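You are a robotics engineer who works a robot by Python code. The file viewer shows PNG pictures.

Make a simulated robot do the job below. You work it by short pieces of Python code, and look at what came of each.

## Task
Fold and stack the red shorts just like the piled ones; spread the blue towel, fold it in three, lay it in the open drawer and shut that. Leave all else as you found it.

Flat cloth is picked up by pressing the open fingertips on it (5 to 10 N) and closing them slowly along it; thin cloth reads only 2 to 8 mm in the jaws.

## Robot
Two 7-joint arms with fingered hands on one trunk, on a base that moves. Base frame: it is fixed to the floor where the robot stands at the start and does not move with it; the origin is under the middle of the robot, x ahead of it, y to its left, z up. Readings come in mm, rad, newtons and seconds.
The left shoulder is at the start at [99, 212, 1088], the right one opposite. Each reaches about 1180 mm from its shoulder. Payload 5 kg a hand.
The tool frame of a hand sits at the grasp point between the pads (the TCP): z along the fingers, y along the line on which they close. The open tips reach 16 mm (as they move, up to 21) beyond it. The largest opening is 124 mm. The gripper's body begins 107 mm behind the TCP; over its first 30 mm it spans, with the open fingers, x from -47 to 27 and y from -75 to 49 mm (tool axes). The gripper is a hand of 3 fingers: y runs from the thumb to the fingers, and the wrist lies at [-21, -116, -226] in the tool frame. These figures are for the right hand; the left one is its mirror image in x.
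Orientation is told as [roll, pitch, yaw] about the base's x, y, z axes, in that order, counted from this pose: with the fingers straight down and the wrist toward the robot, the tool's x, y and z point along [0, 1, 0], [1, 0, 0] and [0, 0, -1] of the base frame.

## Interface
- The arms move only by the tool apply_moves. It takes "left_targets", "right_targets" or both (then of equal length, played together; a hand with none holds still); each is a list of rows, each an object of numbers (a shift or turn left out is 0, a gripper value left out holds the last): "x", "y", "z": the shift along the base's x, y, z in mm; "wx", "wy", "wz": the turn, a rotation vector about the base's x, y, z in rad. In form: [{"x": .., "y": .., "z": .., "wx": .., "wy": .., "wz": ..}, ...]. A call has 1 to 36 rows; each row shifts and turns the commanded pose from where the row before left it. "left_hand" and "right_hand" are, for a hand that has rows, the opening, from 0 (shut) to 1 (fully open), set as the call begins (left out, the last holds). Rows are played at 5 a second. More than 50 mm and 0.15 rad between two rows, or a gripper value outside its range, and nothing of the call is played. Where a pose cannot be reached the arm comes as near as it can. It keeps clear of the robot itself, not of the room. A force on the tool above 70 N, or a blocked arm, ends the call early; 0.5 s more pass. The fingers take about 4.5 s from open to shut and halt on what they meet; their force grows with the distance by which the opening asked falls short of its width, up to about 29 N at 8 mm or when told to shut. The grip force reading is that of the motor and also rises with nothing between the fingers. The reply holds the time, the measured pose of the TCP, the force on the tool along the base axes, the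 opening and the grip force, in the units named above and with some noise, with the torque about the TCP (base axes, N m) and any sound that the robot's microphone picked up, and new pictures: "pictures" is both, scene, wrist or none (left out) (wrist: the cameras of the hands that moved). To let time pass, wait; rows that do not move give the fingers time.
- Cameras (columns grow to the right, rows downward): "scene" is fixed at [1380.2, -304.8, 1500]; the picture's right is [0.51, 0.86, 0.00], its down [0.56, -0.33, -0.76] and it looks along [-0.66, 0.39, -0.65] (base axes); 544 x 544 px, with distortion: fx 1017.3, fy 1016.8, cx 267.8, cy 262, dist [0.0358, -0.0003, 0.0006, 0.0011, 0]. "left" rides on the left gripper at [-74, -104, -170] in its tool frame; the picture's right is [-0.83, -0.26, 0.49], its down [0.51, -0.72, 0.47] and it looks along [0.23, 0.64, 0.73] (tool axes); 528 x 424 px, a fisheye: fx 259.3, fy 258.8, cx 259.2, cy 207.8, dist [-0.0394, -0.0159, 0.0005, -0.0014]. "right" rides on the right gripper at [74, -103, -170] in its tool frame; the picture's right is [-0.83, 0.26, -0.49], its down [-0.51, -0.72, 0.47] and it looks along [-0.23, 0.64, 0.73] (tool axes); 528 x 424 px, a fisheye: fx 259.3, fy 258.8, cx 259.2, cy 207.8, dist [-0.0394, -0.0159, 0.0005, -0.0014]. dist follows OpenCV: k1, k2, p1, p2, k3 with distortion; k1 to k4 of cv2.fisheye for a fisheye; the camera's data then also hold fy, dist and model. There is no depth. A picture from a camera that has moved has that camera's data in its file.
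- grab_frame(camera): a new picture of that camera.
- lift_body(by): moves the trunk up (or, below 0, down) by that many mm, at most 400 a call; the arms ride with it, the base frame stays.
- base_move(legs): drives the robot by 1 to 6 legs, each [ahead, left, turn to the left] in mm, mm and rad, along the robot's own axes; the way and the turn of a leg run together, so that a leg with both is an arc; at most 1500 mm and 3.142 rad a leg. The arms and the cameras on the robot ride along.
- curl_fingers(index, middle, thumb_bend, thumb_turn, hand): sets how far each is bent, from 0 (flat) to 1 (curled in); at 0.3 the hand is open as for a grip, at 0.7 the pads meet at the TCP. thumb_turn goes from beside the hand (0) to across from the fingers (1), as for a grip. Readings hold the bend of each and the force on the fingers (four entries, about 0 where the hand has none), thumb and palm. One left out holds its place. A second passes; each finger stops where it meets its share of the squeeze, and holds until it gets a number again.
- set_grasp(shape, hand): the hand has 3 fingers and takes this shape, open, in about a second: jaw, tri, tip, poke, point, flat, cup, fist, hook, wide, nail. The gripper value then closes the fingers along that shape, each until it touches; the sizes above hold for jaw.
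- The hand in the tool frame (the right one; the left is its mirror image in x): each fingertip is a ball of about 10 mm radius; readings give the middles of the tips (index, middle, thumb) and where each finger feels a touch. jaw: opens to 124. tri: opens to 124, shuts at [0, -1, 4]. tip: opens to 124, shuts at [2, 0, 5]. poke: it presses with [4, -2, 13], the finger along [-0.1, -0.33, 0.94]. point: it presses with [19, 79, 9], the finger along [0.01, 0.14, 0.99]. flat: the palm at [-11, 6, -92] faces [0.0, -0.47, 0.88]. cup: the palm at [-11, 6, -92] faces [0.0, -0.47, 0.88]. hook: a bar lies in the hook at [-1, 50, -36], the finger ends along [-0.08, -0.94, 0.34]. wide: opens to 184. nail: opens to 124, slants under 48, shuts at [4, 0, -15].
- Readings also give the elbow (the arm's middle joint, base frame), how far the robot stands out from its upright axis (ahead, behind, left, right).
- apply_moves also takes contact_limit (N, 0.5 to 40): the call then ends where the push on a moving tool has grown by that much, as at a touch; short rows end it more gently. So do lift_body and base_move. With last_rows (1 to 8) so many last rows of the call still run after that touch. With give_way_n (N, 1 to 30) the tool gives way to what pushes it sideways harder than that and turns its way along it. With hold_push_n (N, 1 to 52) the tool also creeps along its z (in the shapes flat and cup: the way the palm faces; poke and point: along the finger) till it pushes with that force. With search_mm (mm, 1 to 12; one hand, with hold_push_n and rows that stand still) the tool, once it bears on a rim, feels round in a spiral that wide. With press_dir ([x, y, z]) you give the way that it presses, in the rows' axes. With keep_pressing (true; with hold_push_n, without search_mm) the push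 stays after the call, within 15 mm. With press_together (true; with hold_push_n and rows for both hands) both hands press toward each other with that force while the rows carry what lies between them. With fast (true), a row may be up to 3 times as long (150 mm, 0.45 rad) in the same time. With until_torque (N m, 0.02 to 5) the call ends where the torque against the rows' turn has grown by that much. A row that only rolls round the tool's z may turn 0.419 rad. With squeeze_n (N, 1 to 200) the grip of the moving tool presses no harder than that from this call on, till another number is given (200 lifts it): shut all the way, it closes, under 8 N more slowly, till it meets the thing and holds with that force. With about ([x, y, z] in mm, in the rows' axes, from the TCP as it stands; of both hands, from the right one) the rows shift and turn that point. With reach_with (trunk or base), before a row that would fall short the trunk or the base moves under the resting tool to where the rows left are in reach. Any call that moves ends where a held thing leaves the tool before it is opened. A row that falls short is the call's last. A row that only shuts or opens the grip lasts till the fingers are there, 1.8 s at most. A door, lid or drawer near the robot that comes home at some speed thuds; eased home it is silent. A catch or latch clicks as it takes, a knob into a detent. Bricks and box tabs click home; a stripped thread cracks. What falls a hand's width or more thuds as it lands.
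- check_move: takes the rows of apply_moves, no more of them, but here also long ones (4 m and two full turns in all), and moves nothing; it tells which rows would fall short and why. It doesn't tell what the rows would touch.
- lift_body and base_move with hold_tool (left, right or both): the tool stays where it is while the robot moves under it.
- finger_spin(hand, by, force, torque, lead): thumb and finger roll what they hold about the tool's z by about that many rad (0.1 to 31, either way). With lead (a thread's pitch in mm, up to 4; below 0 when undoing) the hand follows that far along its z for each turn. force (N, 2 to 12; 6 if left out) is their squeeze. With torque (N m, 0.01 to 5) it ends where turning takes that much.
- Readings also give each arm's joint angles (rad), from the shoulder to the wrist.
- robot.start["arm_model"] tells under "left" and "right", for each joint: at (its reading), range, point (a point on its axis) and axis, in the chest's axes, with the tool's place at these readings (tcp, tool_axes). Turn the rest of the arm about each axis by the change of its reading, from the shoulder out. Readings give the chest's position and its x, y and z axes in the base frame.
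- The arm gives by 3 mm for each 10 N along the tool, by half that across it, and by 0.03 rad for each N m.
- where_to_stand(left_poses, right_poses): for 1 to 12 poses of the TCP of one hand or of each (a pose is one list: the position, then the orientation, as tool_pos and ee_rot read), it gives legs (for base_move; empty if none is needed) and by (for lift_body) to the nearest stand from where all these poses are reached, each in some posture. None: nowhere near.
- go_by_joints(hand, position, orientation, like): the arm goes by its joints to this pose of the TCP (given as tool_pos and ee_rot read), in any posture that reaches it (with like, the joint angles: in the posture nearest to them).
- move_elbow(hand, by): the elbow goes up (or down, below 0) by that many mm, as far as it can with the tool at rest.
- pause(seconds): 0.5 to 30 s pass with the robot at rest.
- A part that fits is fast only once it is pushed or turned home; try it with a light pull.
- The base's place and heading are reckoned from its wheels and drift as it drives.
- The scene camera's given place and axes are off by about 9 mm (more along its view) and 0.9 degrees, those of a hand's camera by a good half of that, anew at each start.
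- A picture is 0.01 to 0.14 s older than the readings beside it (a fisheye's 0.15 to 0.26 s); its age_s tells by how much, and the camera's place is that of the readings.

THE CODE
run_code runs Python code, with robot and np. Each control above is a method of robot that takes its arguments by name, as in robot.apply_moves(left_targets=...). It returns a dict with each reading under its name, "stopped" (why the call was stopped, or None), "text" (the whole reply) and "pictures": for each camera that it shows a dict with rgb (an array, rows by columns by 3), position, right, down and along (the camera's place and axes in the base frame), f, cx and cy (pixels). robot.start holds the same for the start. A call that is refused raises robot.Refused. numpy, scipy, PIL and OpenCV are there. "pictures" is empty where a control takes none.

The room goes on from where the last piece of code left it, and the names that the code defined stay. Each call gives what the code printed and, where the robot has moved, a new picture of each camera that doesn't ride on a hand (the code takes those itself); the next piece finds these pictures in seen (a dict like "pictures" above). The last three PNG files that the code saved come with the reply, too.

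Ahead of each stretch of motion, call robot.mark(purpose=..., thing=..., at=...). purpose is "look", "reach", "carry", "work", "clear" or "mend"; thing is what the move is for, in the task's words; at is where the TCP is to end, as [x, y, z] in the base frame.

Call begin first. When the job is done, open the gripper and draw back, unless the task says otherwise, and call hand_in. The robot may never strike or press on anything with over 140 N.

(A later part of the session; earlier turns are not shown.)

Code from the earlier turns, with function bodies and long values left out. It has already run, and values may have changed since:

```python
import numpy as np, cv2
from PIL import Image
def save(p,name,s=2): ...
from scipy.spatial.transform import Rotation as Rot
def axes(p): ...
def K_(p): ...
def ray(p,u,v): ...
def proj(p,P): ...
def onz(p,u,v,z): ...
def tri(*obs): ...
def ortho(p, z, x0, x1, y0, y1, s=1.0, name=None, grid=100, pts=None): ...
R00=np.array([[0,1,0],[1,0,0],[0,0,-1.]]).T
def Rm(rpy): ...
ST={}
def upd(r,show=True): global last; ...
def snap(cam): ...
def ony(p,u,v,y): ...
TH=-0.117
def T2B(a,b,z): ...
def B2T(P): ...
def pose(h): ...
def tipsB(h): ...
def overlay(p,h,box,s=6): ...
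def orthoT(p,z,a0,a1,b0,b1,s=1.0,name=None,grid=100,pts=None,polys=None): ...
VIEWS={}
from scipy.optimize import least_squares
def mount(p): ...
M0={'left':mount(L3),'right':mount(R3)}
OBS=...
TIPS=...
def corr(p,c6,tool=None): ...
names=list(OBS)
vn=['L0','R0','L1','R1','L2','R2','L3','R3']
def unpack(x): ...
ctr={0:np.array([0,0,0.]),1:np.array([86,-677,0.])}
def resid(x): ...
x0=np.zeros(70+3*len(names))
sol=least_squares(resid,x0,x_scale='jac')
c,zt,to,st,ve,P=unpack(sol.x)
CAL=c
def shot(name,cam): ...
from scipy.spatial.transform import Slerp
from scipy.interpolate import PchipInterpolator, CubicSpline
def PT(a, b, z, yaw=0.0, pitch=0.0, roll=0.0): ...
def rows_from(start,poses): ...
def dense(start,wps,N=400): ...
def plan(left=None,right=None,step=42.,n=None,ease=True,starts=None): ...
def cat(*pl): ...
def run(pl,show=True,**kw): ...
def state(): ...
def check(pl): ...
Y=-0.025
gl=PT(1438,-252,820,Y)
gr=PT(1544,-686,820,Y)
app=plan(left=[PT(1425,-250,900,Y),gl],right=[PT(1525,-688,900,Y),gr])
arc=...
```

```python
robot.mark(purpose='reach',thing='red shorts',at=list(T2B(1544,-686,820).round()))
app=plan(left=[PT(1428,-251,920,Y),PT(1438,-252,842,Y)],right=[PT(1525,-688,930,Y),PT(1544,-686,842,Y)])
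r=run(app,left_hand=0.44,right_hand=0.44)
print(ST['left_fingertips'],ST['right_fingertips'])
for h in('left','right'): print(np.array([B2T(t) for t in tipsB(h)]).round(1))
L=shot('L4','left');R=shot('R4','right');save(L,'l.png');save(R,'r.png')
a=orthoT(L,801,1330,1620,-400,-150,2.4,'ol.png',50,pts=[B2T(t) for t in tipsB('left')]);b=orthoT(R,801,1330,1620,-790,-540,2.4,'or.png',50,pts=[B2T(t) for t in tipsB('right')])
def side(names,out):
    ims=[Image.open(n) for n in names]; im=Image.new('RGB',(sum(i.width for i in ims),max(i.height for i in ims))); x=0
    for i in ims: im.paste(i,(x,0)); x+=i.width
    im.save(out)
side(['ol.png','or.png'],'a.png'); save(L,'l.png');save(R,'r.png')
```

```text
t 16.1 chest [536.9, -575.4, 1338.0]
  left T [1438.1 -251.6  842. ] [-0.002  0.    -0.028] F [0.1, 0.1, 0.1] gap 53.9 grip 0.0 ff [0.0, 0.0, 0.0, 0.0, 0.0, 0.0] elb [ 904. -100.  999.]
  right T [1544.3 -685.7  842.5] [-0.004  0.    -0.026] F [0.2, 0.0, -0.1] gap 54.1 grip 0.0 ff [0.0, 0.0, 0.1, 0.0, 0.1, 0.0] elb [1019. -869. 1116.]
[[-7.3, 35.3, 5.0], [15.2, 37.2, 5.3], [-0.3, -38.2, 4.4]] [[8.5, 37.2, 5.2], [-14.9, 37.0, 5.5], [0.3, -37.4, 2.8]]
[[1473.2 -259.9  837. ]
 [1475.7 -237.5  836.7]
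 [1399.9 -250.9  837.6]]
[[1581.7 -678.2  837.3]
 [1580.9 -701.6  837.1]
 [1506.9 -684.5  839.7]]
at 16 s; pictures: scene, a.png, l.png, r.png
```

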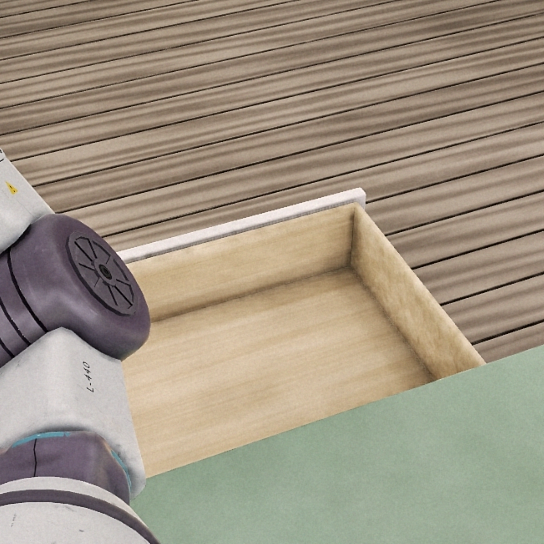

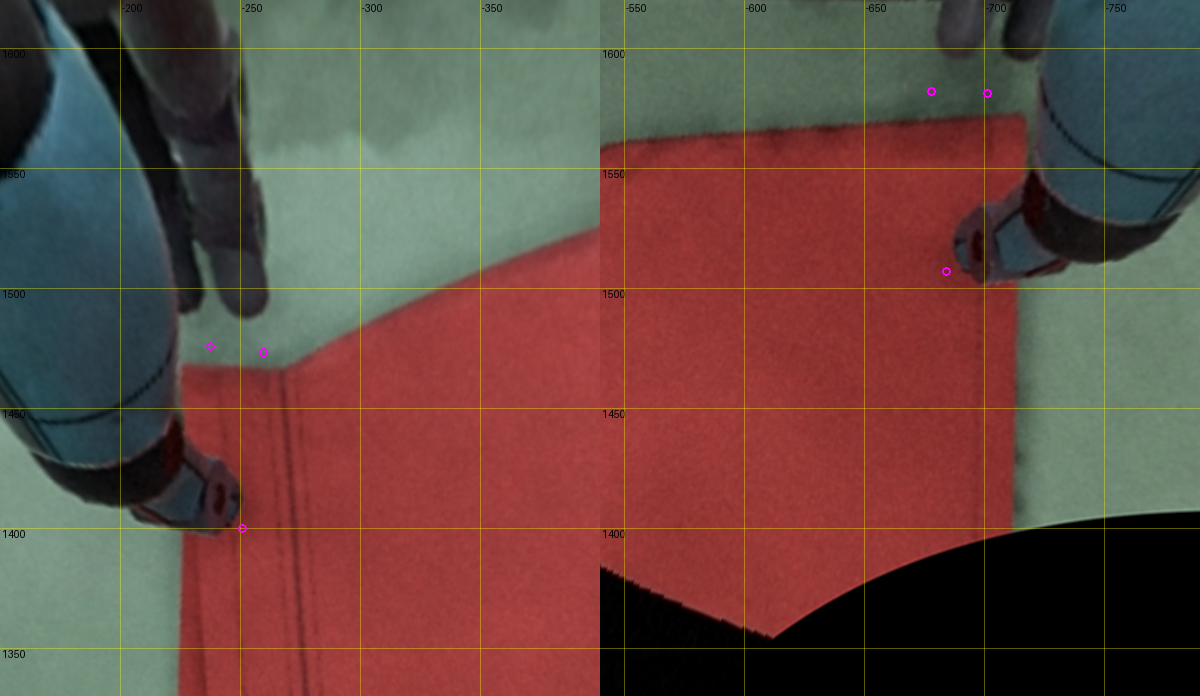

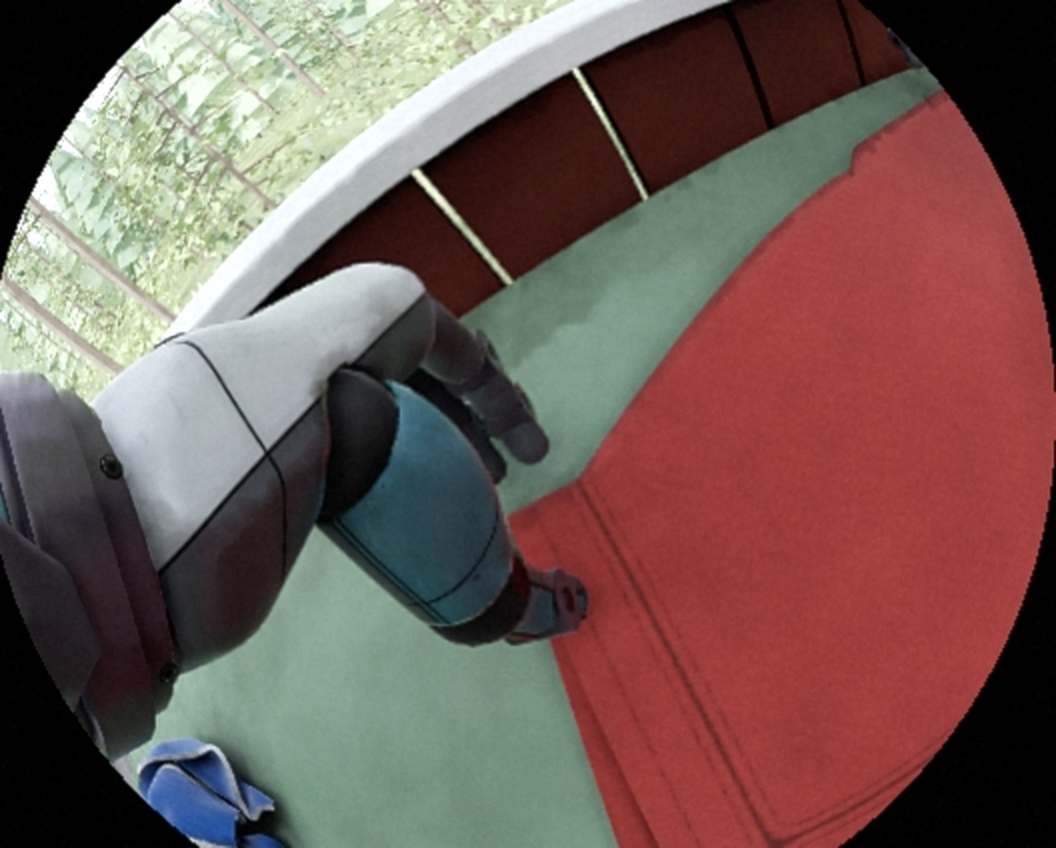

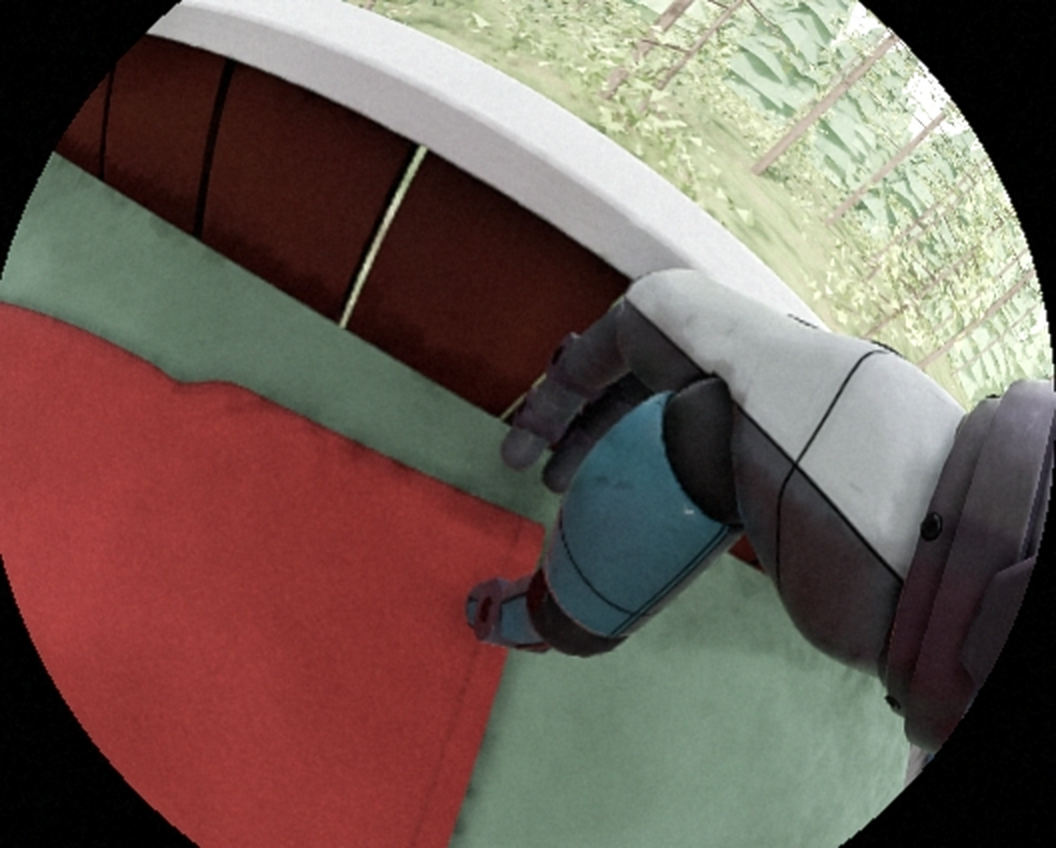

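```python
def rws(n,**k): return [dict(k) for i in range(n)]
def dT(a=0,b=0,z=0):
    d=T2B(a,b,z); return dict(x=float(d[0]),y=float(d[1]),z=float(d[2]))
rows=rws(2,z=-8)+rws(6,z=-3)
r=run(dict(left_targets=rows,right_targets=rows),contact_limit=3)
r=run(dict(left_targets=rws(4,z=0),right_targets=rws(4,z=0)),hold_push_n=7)
print(ST['left_fingertips'],ST['right_fingertips'])
for h in('left','right'): print(np.array([B2T(t) for t in tipsB(h)]).round(1))
def wr(name='a.png',tag=None,zoom=False):
    global L,R
    L=shot('L'+(tag or 'x'),'left');R=shot('R'+(tag or 'x'),'right')
    if zoom:
        im=Image.new('RGB',(1400,700)); im.paste(Image.fromarray(L['rgb']).crop((200,170,375,345)).resize((700,700),Image.BICUBIC),(0,0)); im.paste(Image.fromarray(R['rgb']).crop((153,170,328,345)).resize((700,700),Image.BICUBIC),(700,0)); im.save(name)
    save(L,'l.png');save(R,'r.png')
wr(zoom=True)
```

```text
t 18.0 chest [536.8, -575.5, 1337.9]
  left T [1438.4 -251.9  822.3] [-0.002  0.002 -0.028] F [0.6, -0.1, 1.3] gap 54.2 grip 0.1 ff [0.1, 0.0, 0.0, 0.1, 0.1, 0.1] elb [ 901. -104.  994.]
  right T [1544.4 -686.   820.8] [-0.004  0.    -0.025] F [-0.1, 0.0, 0.0] gap 53.9 grip 0.1 ff [0.1, 0.0, 0.0, 0.0, 0.1, 0.1] elb [1020. -862. 1110.]
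STOPPED stopped in row 6 (left hand): the force on the tool changed by as much as was asked; the commanded pose now lies on the row's line, as far along as the tool got
t 19.1 chest [534.9, -575.1, 1338.3]
  left T [1437.5 -251.5  821.3] [-0.002  0.005 -0.028] F [1.1, 0.4, 6.9] gap 54.2 grip 0.1 ff [0.0, 0.1, 0.0, 0.0, 0.0, 0.0] elb [ 901. -105.  994.]
  right T [1544.1 -685.5  817.9] [-0.002  0.003 -0.024] F [0.7, -0.2, 8.0] gap 54.1 grip 0.0 ff [0.0, 0.0, 0.1, 0.0, 0.0, 0.0] elb [1020. -858. 1110.]
[[-7.3, 35.3, 5.0], [15.2, 37.2, 5.3], [0.1, -37.4, 3.5]] [[8.5, 37.2, 5.2], [-14.9, 37.0, 5.5], [0.3, -37.4, 2.8]]
[[1472.5 -259.8  816.1]
 [1475.1 -237.4  815.8]
 [1400.1 -250.4  818. ]]
[[1581.5 -677.9  812.6]
 [1580.7 -701.3  812.3]
 [1506.7 -684.3  815.2]]
at 19 s; pictures: scene, a.png, l.png, r.png
```

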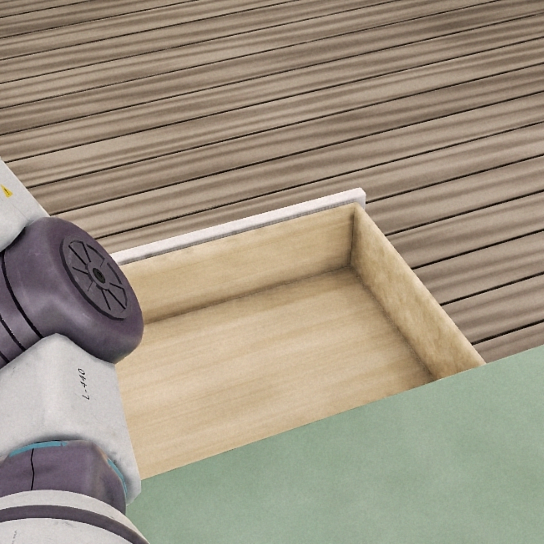

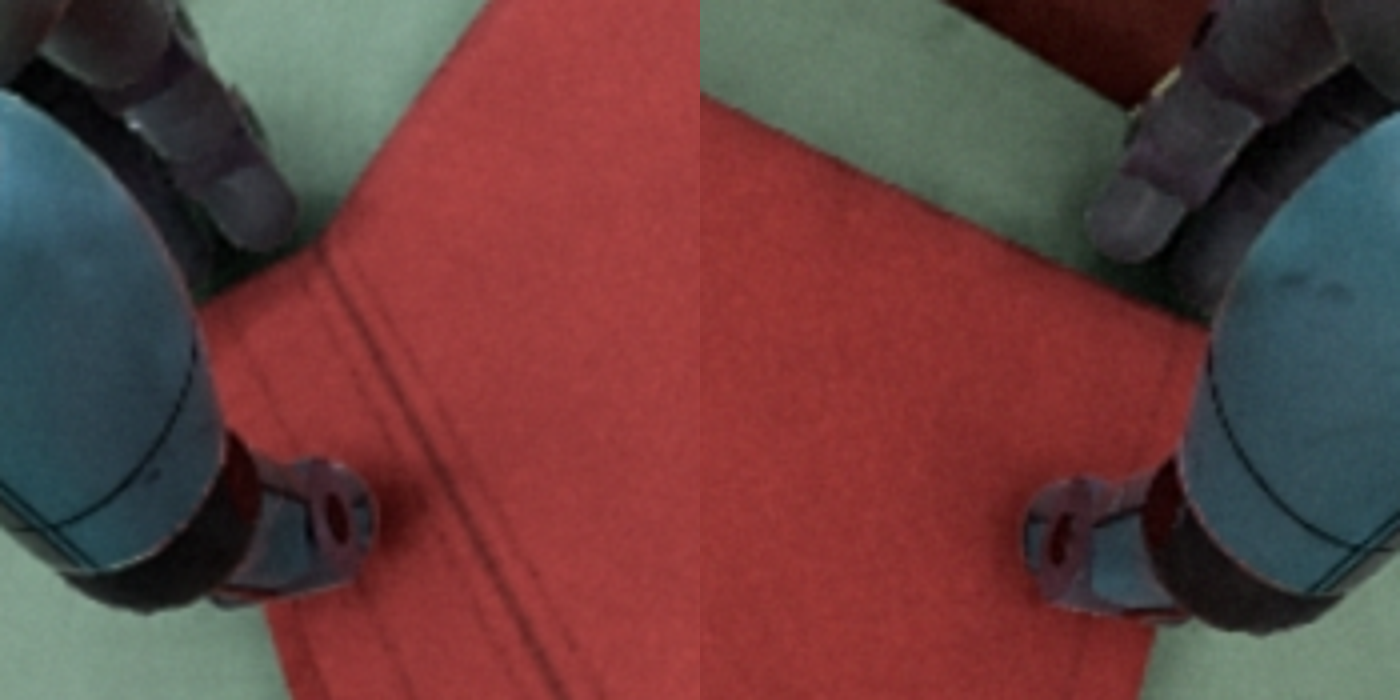

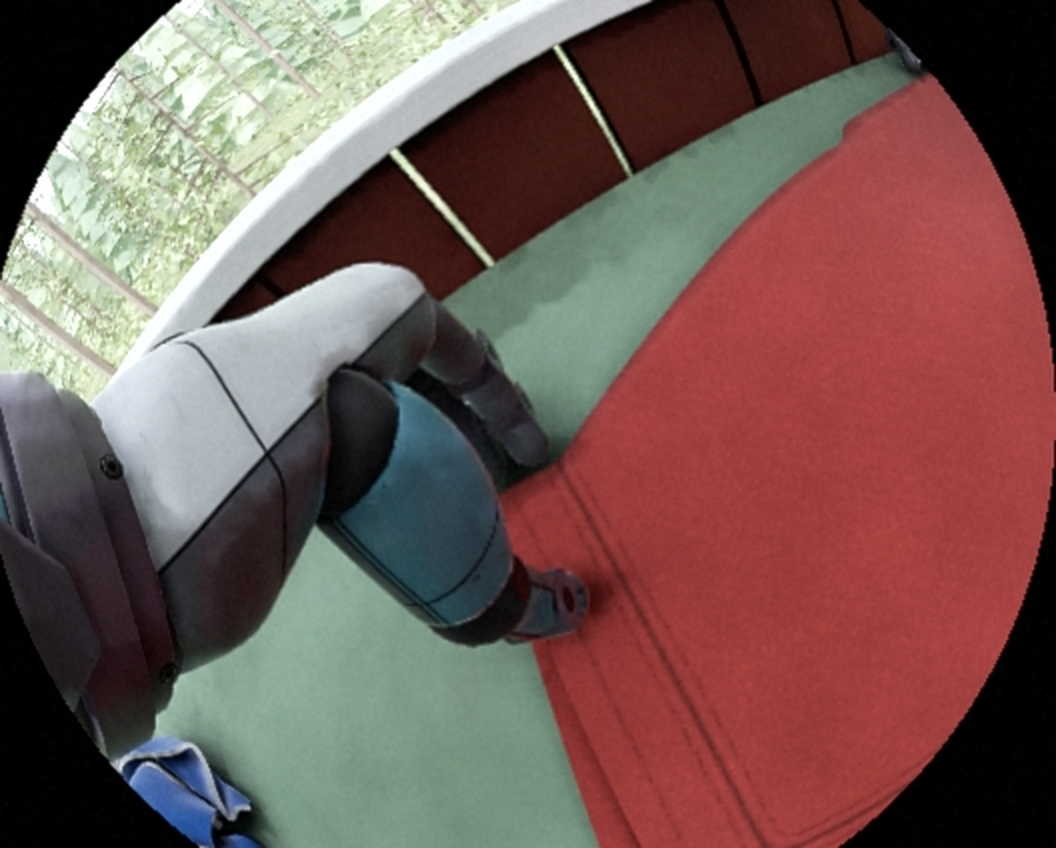

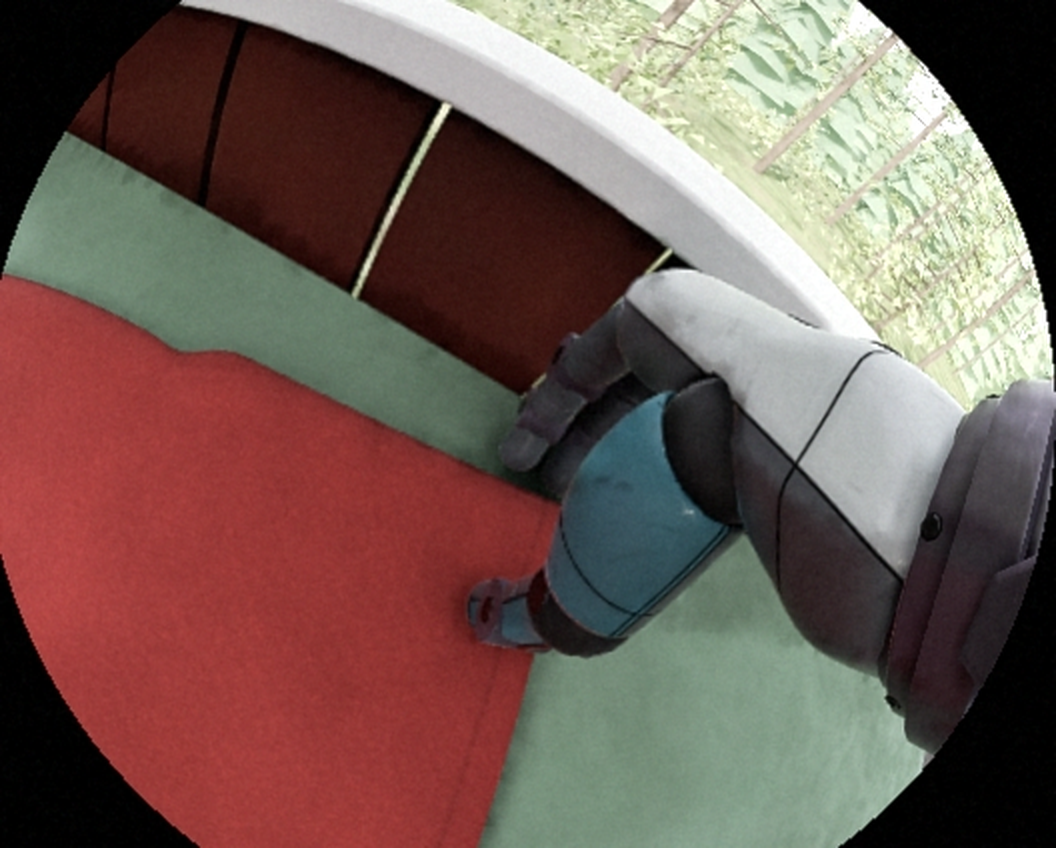

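```python
print(ST['left_moment'],ST['right_moment'])
robot.mark(purpose='work',thing='red shorts',at=list(T2B(1520,-686,818).round()))
rows=[dT(0)]+[dT(-2.6)]*9+[dT(0)]*4
r=run(dict(left_targets=rows,right_targets=rows),hold_push_n=7,left_hand=0,right_hand=0)
print(ST['left_fingertips'],ST['right_fingertips'],ST['left_moment'],ST['right_moment'])
wr(zoom=True)
```

```text
[0.04, 0.33, -0.05] [0.03, 0.31, 0.0]
t 24.6 chest [535.5, -575.2, 1338.3]
  left T [1415.9 -252.1  821.3] [-0.005 -0.002 -0.028] F [2.7, -0.6, 6.5] gap 0.0 grip 28.6 ff [0.0, 0.1, 0.0, 0.0, 0.0, 0.1] elb [883. -94. 985.]
  right T [1521.5 -684.8  818.1] [-0.002 -0.002 -0.026] F [1.4, 1.0, 7.4] gap 0.0 grip 28.6 ff [0.0, 0.0, 0.1, 0.0, 0.0, 0.0] elb [1005. -884. 1101.]
[[-7.2, 0.2, 4.3], [13.2, -0.2, 3.0], [-0.4, -20.7, 2.8]] [[8.0, -0.8, 4.1], [-15.4, -2.7, 1.9], [1.5, -19.3, 3.2]] [-0.07, 0.23, -0.05] [0.08, 0.08, -0.03]
at 25 s; pictures: scene, a.png, l.png, r.png
```

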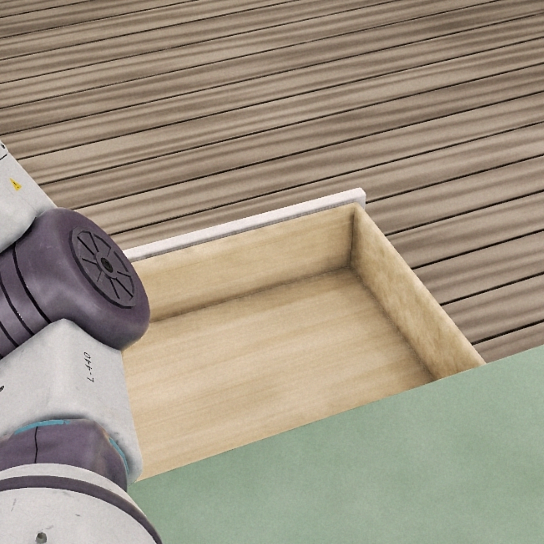

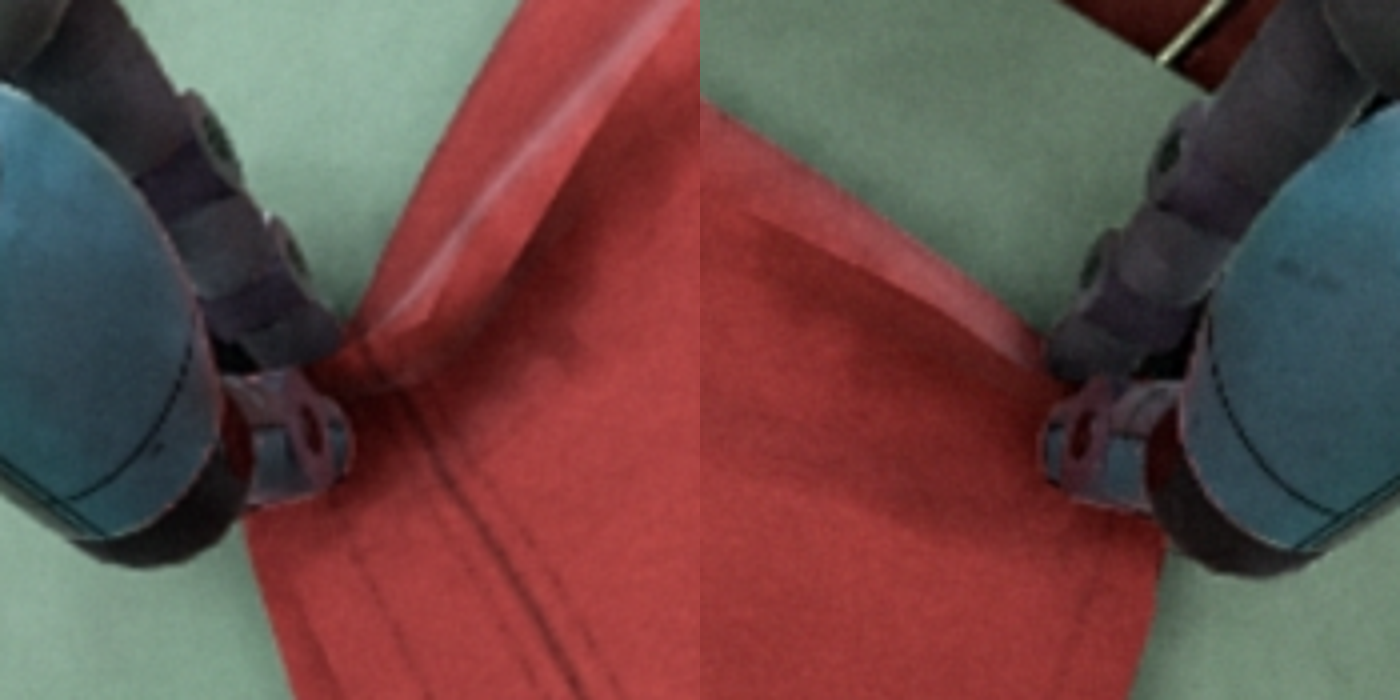

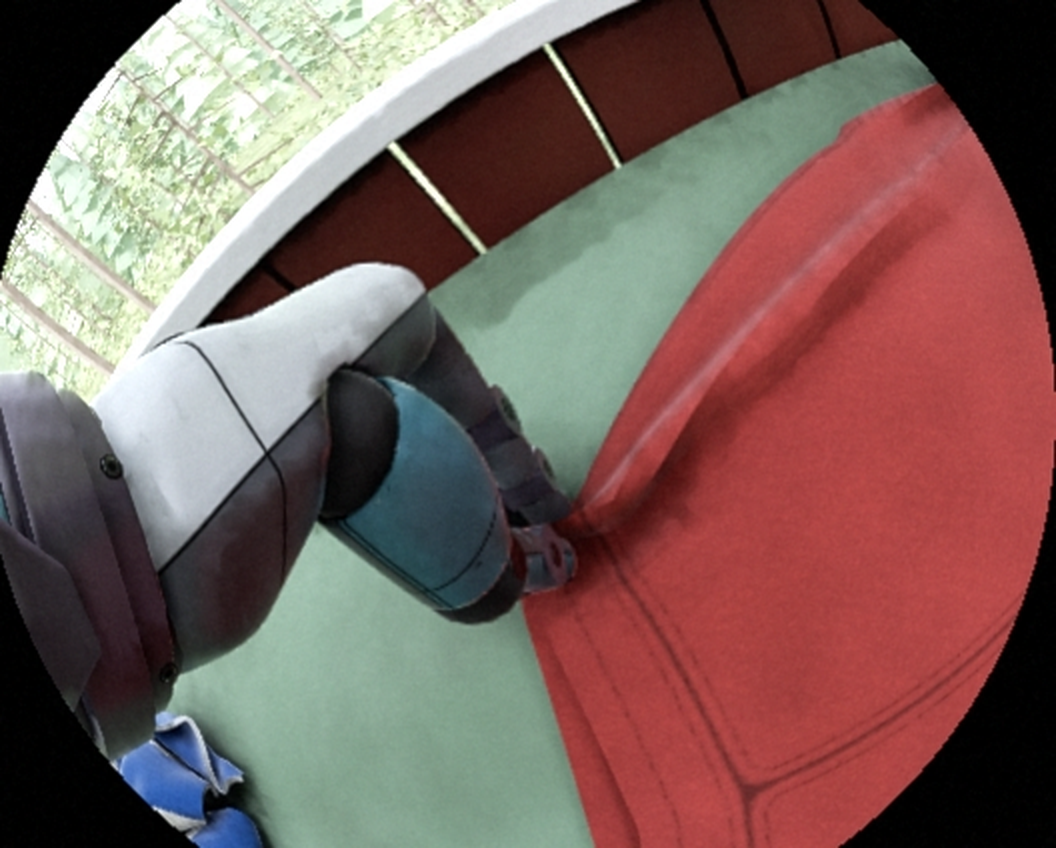

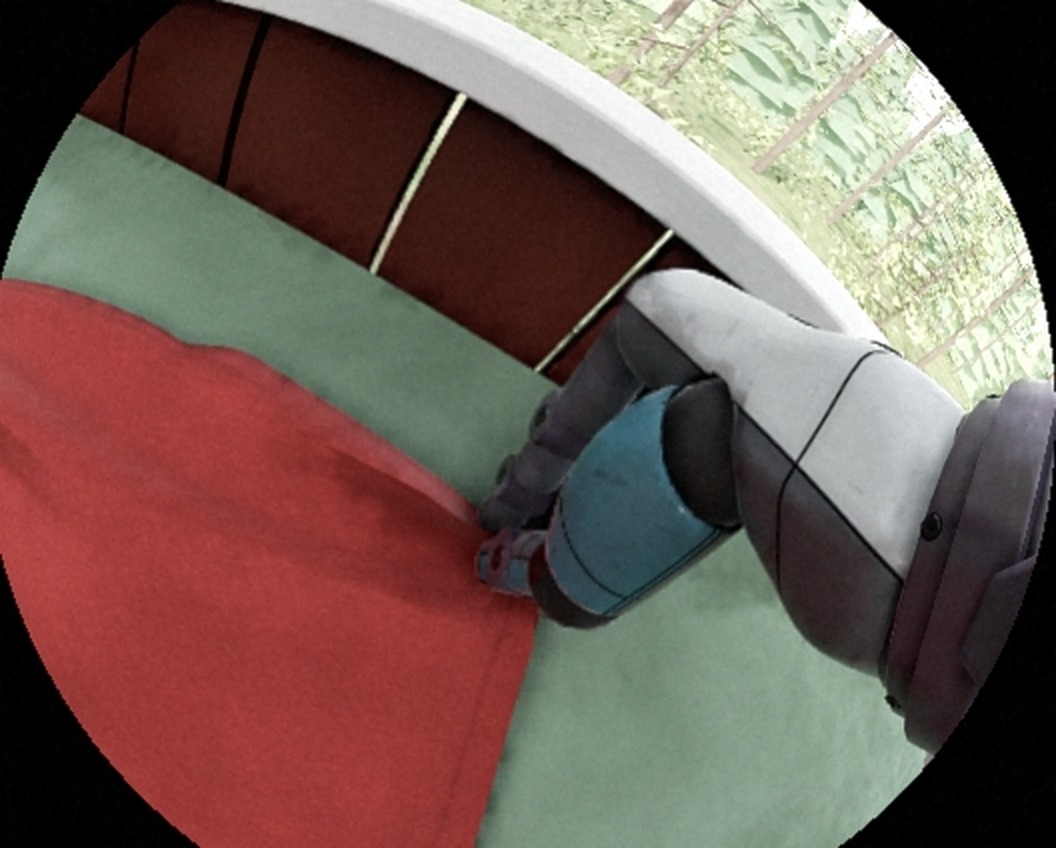

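```python
robot.mark(purpose='work',thing='red shorts',at=list(T2B(1500,-685,890).round()))
r=run(plan(left=[PT(1412,-252,840,Y),PT(1402,-251,865,Y)],right=[PT(1517,-685,845,Y),PT(1505,-685,885,Y)],n=5))
print(ST['left_fingertips'],ST['right_fingertips'])
wr(zoom=True)
```

```text
t 26.9 chest [537.0, -575.4, 1337.9]
  left T [1401.  -251.   859.9] [ 0.003  0.002 -0.023] F [0.5, -1.2, -0.2] gap 0.0 grip 29.1 ff [0.0, 0.1, 0.1, 0.0, 0.0, 0.0] elb [879. -82. 990.]
  right T [1504.5 -685.7  879.7] [ 0.     0.005 -0.024] F [-0.4, 0.7, -0.4] gap 0.0 grip 28.8 ff [0.0, 0.1, 0.0, 0.0, 0.0, 0.1] elb [1001. -917. 1121.]
[[-7.2, 0.2, 4.3], [13.2, -0.2, 3.0], [-0.4, -20.7, 2.8]] [[8.0, -0.8, 4.1], [-15.4, -2.7, 1.9], [0.9, -17.6, 3.3]]
at 27 s; pictures: scene, a.png, l.png, r.png
```

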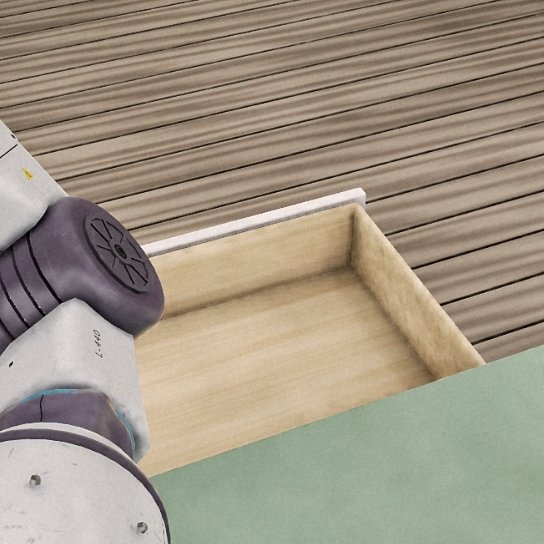

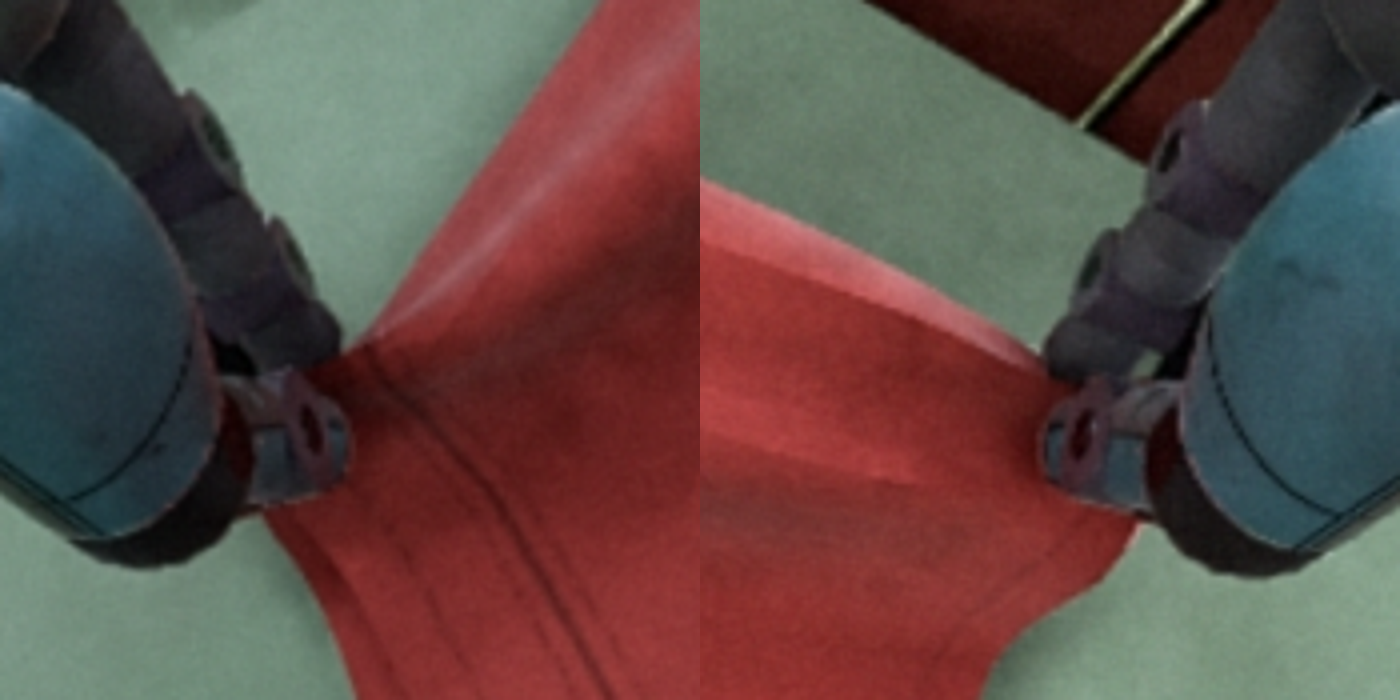

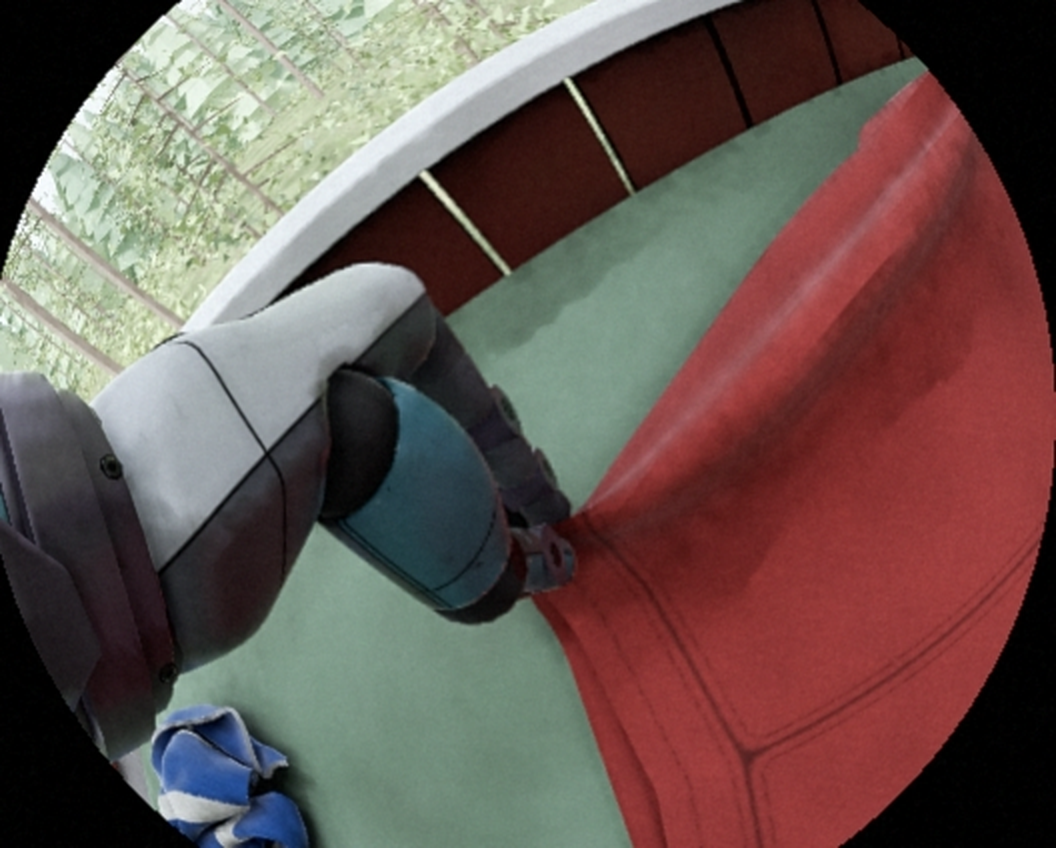

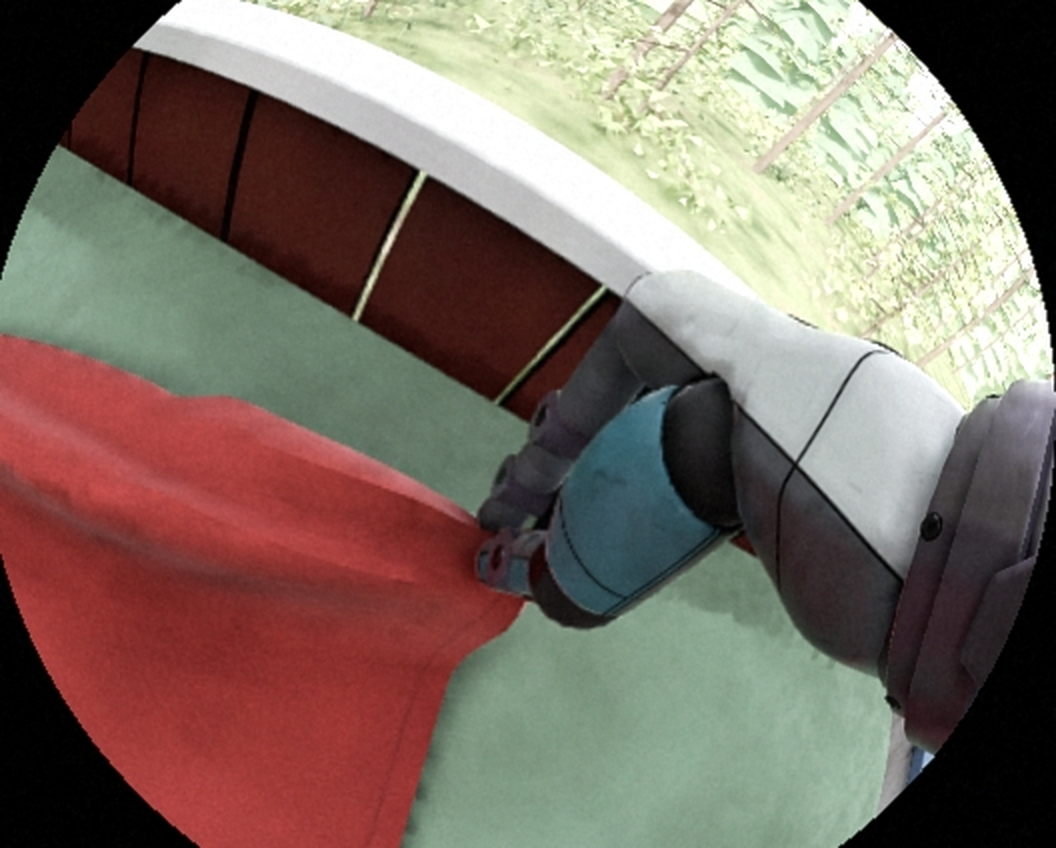

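```python
robot.mark(purpose='work',thing='red shorts',at=list(T2B(1208,-680,1054).round()))
r=run(plan(left=[PT(1385,-250,897,Y,-.05),PT(1348,-249,930,Y,-.15)],right=[PT(1440,-683,985,Y,-.05),PT(1338,-681,1054,Y,-.15)],step=35))
r=upd(robot.base_move(legs=[[-130,0,0]]),False); state(); print(ST['robot x, y, heading'])
wr()
```

```text
t 30.2 chest [537.0, -575.3, 1338.0]
  left T [1347.7 -248.6  929.4] [ 0.    -0.147 -0.024] F [0.2, -1.0, 0.2] gap 0.0 grip 28.9 ff [0.1, 0.0, 0.1, 0.0, 0.1, 0.0] elb [827. -43. 982.]
  right T [1338.2 -681.1 1054.6] [ 0.    -0.154 -0.025] F [-0.2, 1.2, -0.9] gap 0.0 grip 29.1 ff [0.0, 0.0, 0.0, 0.0, 0.0, 0.0] elb [  928. -1041.  1154.]
t 32.1 chest [405.8, -559.6, 1338.0]
  left T [1215.2 -247.4  929.5] [ 0.    -0.147 -0.024] F [0.2, -0.7, -0.3] gap 0.0 grip 28.6 ff [0.1, 0.0, 0.0, 0.0, 0.0, 0.0] elb [694. -41. 982.]
  right T [1205.6 -679.6 1054. ] [ 0.    -0.151 -0.024] F [0.1, 1.1, -0.9] gap 0.0 grip 29.0 ff [0.1, 0.0, 0.0, 0.0, 0.1, 0.0] elb [  795. -1040.  1153.]
[387.0, -556.8, -0.125]
at 32 s; pictures: scene, l.png, r.png
```

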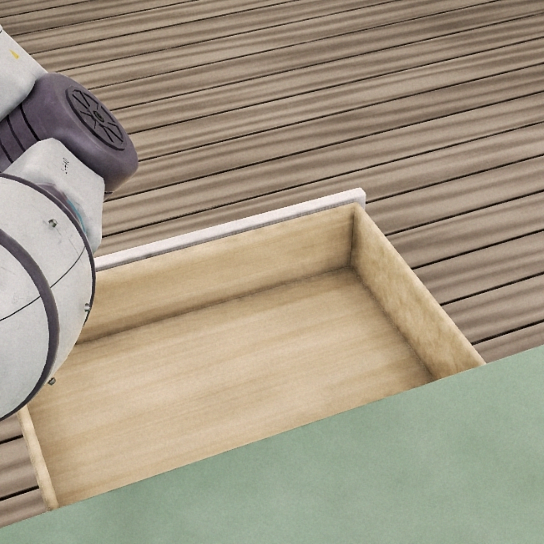

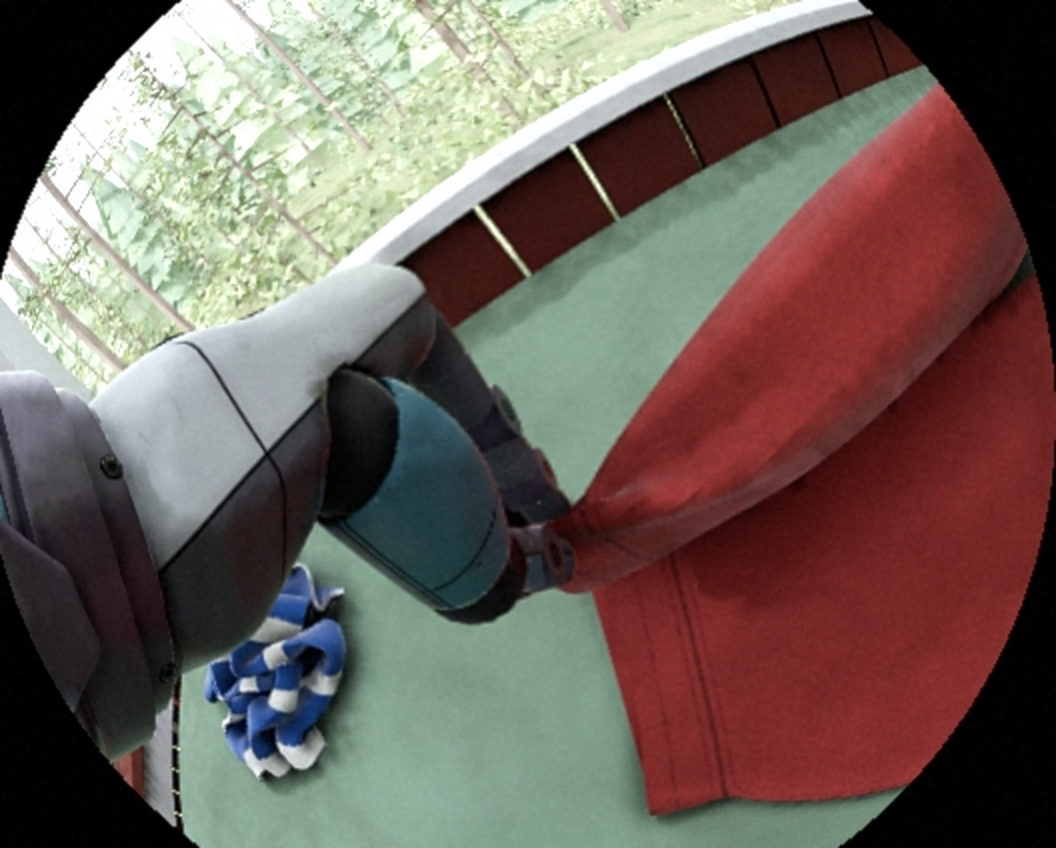

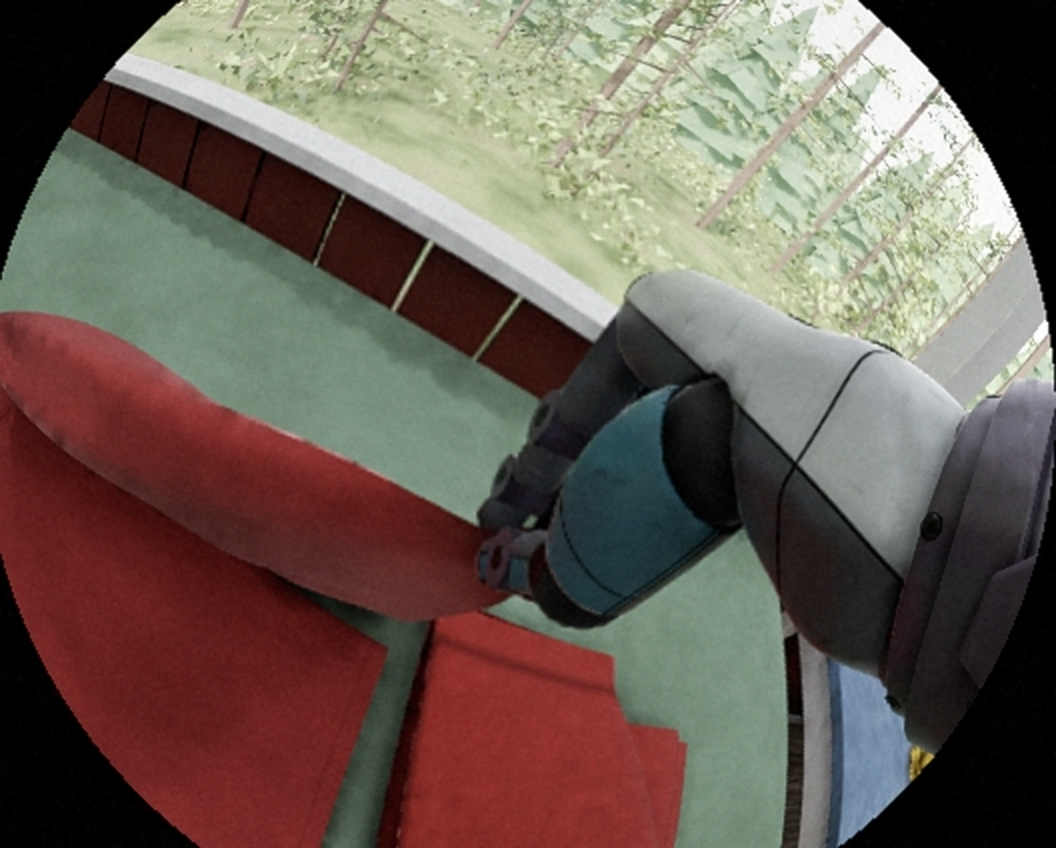

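```python
orthoT(L,804,950,1450,-750,-100,1.0,'ol.png',50);orthoT(R,804,950,1450,-1100,-450,1.0,'or.png',50); side(['ol.png','or.png'],'a.png')
robot.mark(purpose='work',thing='red shorts',at=list(T2B(1015,-676,880).round()))
pl=plan(left=[PT(1175,-246,905,Y,-.4),PT(1145,-245,872,Y,-.65)],right=[PT(1095,-677,985,Y,-.4),PT(1020,-675,885,Y,-.65)],step=35)
check(pl)
```

```text
10 rows: ['right hand would fall short: row 4, 5, 6, 7, 8, 9, 10 (row 4: joint 5 at its end (1 is at the shoulder); short by 5.0 mm and 0.017 rad; another posture of the arm reaches the last pose; with reach_with the robot looks for a place from which the rows are in reach)']
at 32 s; pictures: scene, ol.png, or.png, a.png
```

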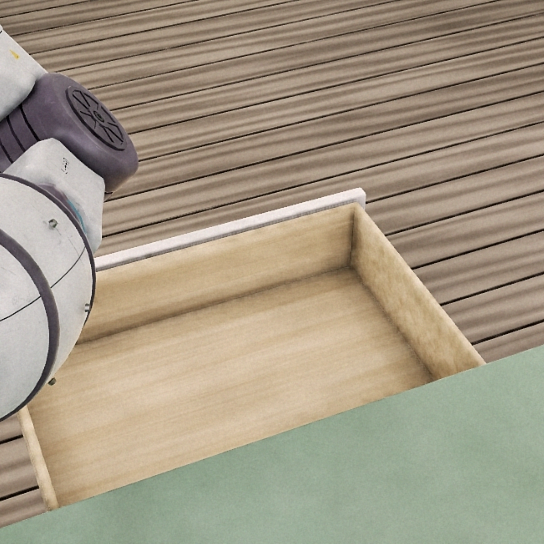

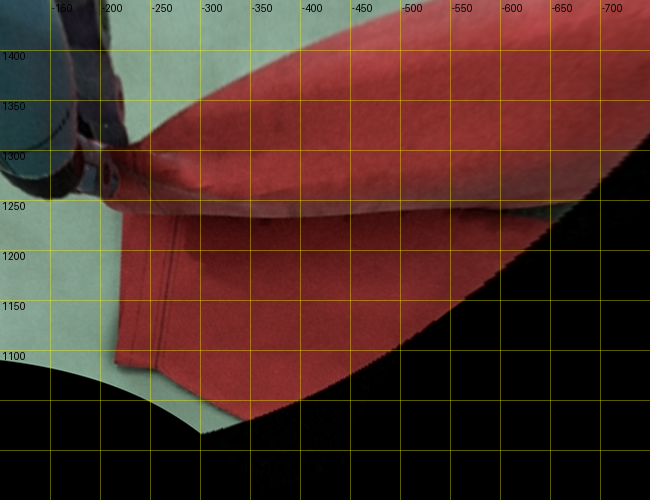

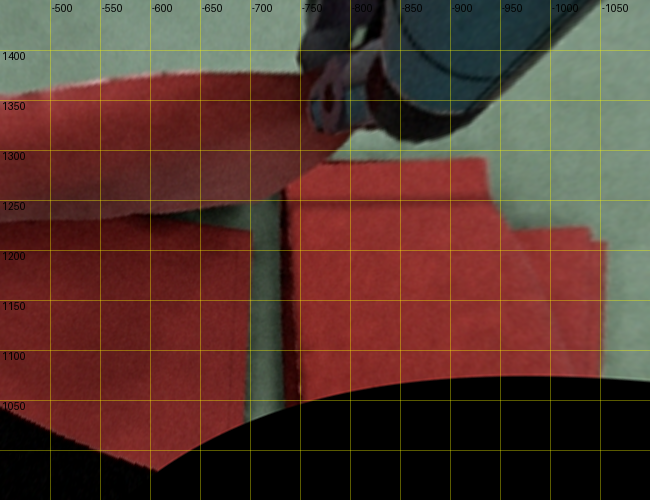

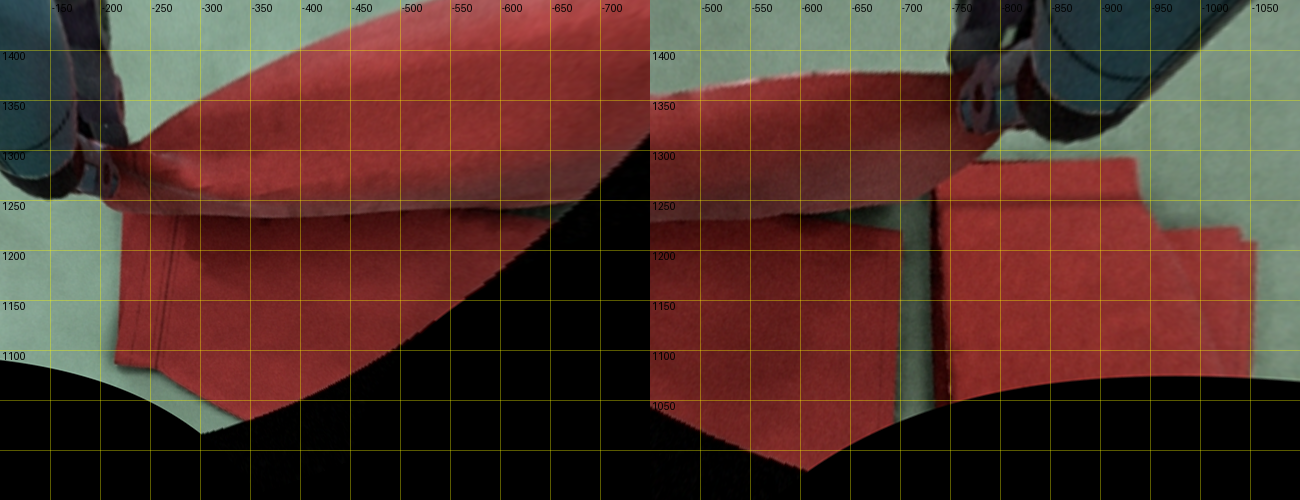

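```python
print(ST['left_joint angles'],ST['right_joint angles'])
for pm,pe,yw in((-.25,-.4,Y),(-.2,-.3,Y),(-.15,-.5,Y),(-.3,-.6,.2),(-.3,-.6,-.25)):
    pl=plan(left=[PT(1175,-246,905,Y,-.4),PT(1145,-245,872,Y,-.65),PT(1135,-245,840,Y,-.65)],right=[PT(1095,-677,985,(Y+yw)/2,pm),PT(1020,-675,885,yw,pe),PT(1005,-675,840,yw,pe)],step=35)
    print(pm,pe,yw);check(pl)
```

```text
[0.737, 0.593, -0.377, 1.836, 0.4, -1.272, 0.464] [1.288, 0.787, -0.997, 1.953, -2.566, 1.395, -2.15]
-0.25 -0.4 -0.025
11 rows: ['right hand would fall short: row 6, 7, 8, 9, 10, 11 (row 6: joint 5 at its end (1 is at the shoulder); short by 19.0 mm and 0.017 rad; another posture of the arm reaches the last pose; with reach_with the robot looks for a place from which the rows are in reach)']
-0.2 -0.3 -0.025
11 rows: ['right hand would fall short: row 7, 8, 9, 10, 11 (row 7: joint 5 at its end (1 is at the shoulder); short by 28.0 mm and 0.017 rad; another posture of the arm reaches the last pose; with reach_with the robot looks for a place from which the rows are in reach)']
-0.15 -0.5 -0.025
11 rows: ['right hand would fall short: row 6, 7, 8, 9, 10, 11 (row 6: joint 5 at its end (1 is at the shoulder); short by 7.0 mm and 0.017 rad; another posture of the arm reaches the last pose; with reach_with the robot looks for a place from which the rows are in reach)']
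-0.3 -0.6 0.2
11 rows: ['right hand would fall short: row 5, 6, 7, 8, 9, 10 (row 5: joint 5 at its end (1 is at the shoulder); short by 3.0 mm and 0.017 rad; another posture of the arm reaches the last pose; with reach_with the robot looks for a place from which the rows are in reach)']
-0.3 -0.6 -0.25
11 rows: ['right hand would fall short: row 6, 7, 8, 9, 10 (row 6: joint 3, 5 at its end (1 is at the shoulder); short by 11.0 mm and 0.035 rad; another posture of the arm reaches the last pose; with reach_with the robot looks for a place from which the rows are in reach)']
at 33 s; pictures: scene
```

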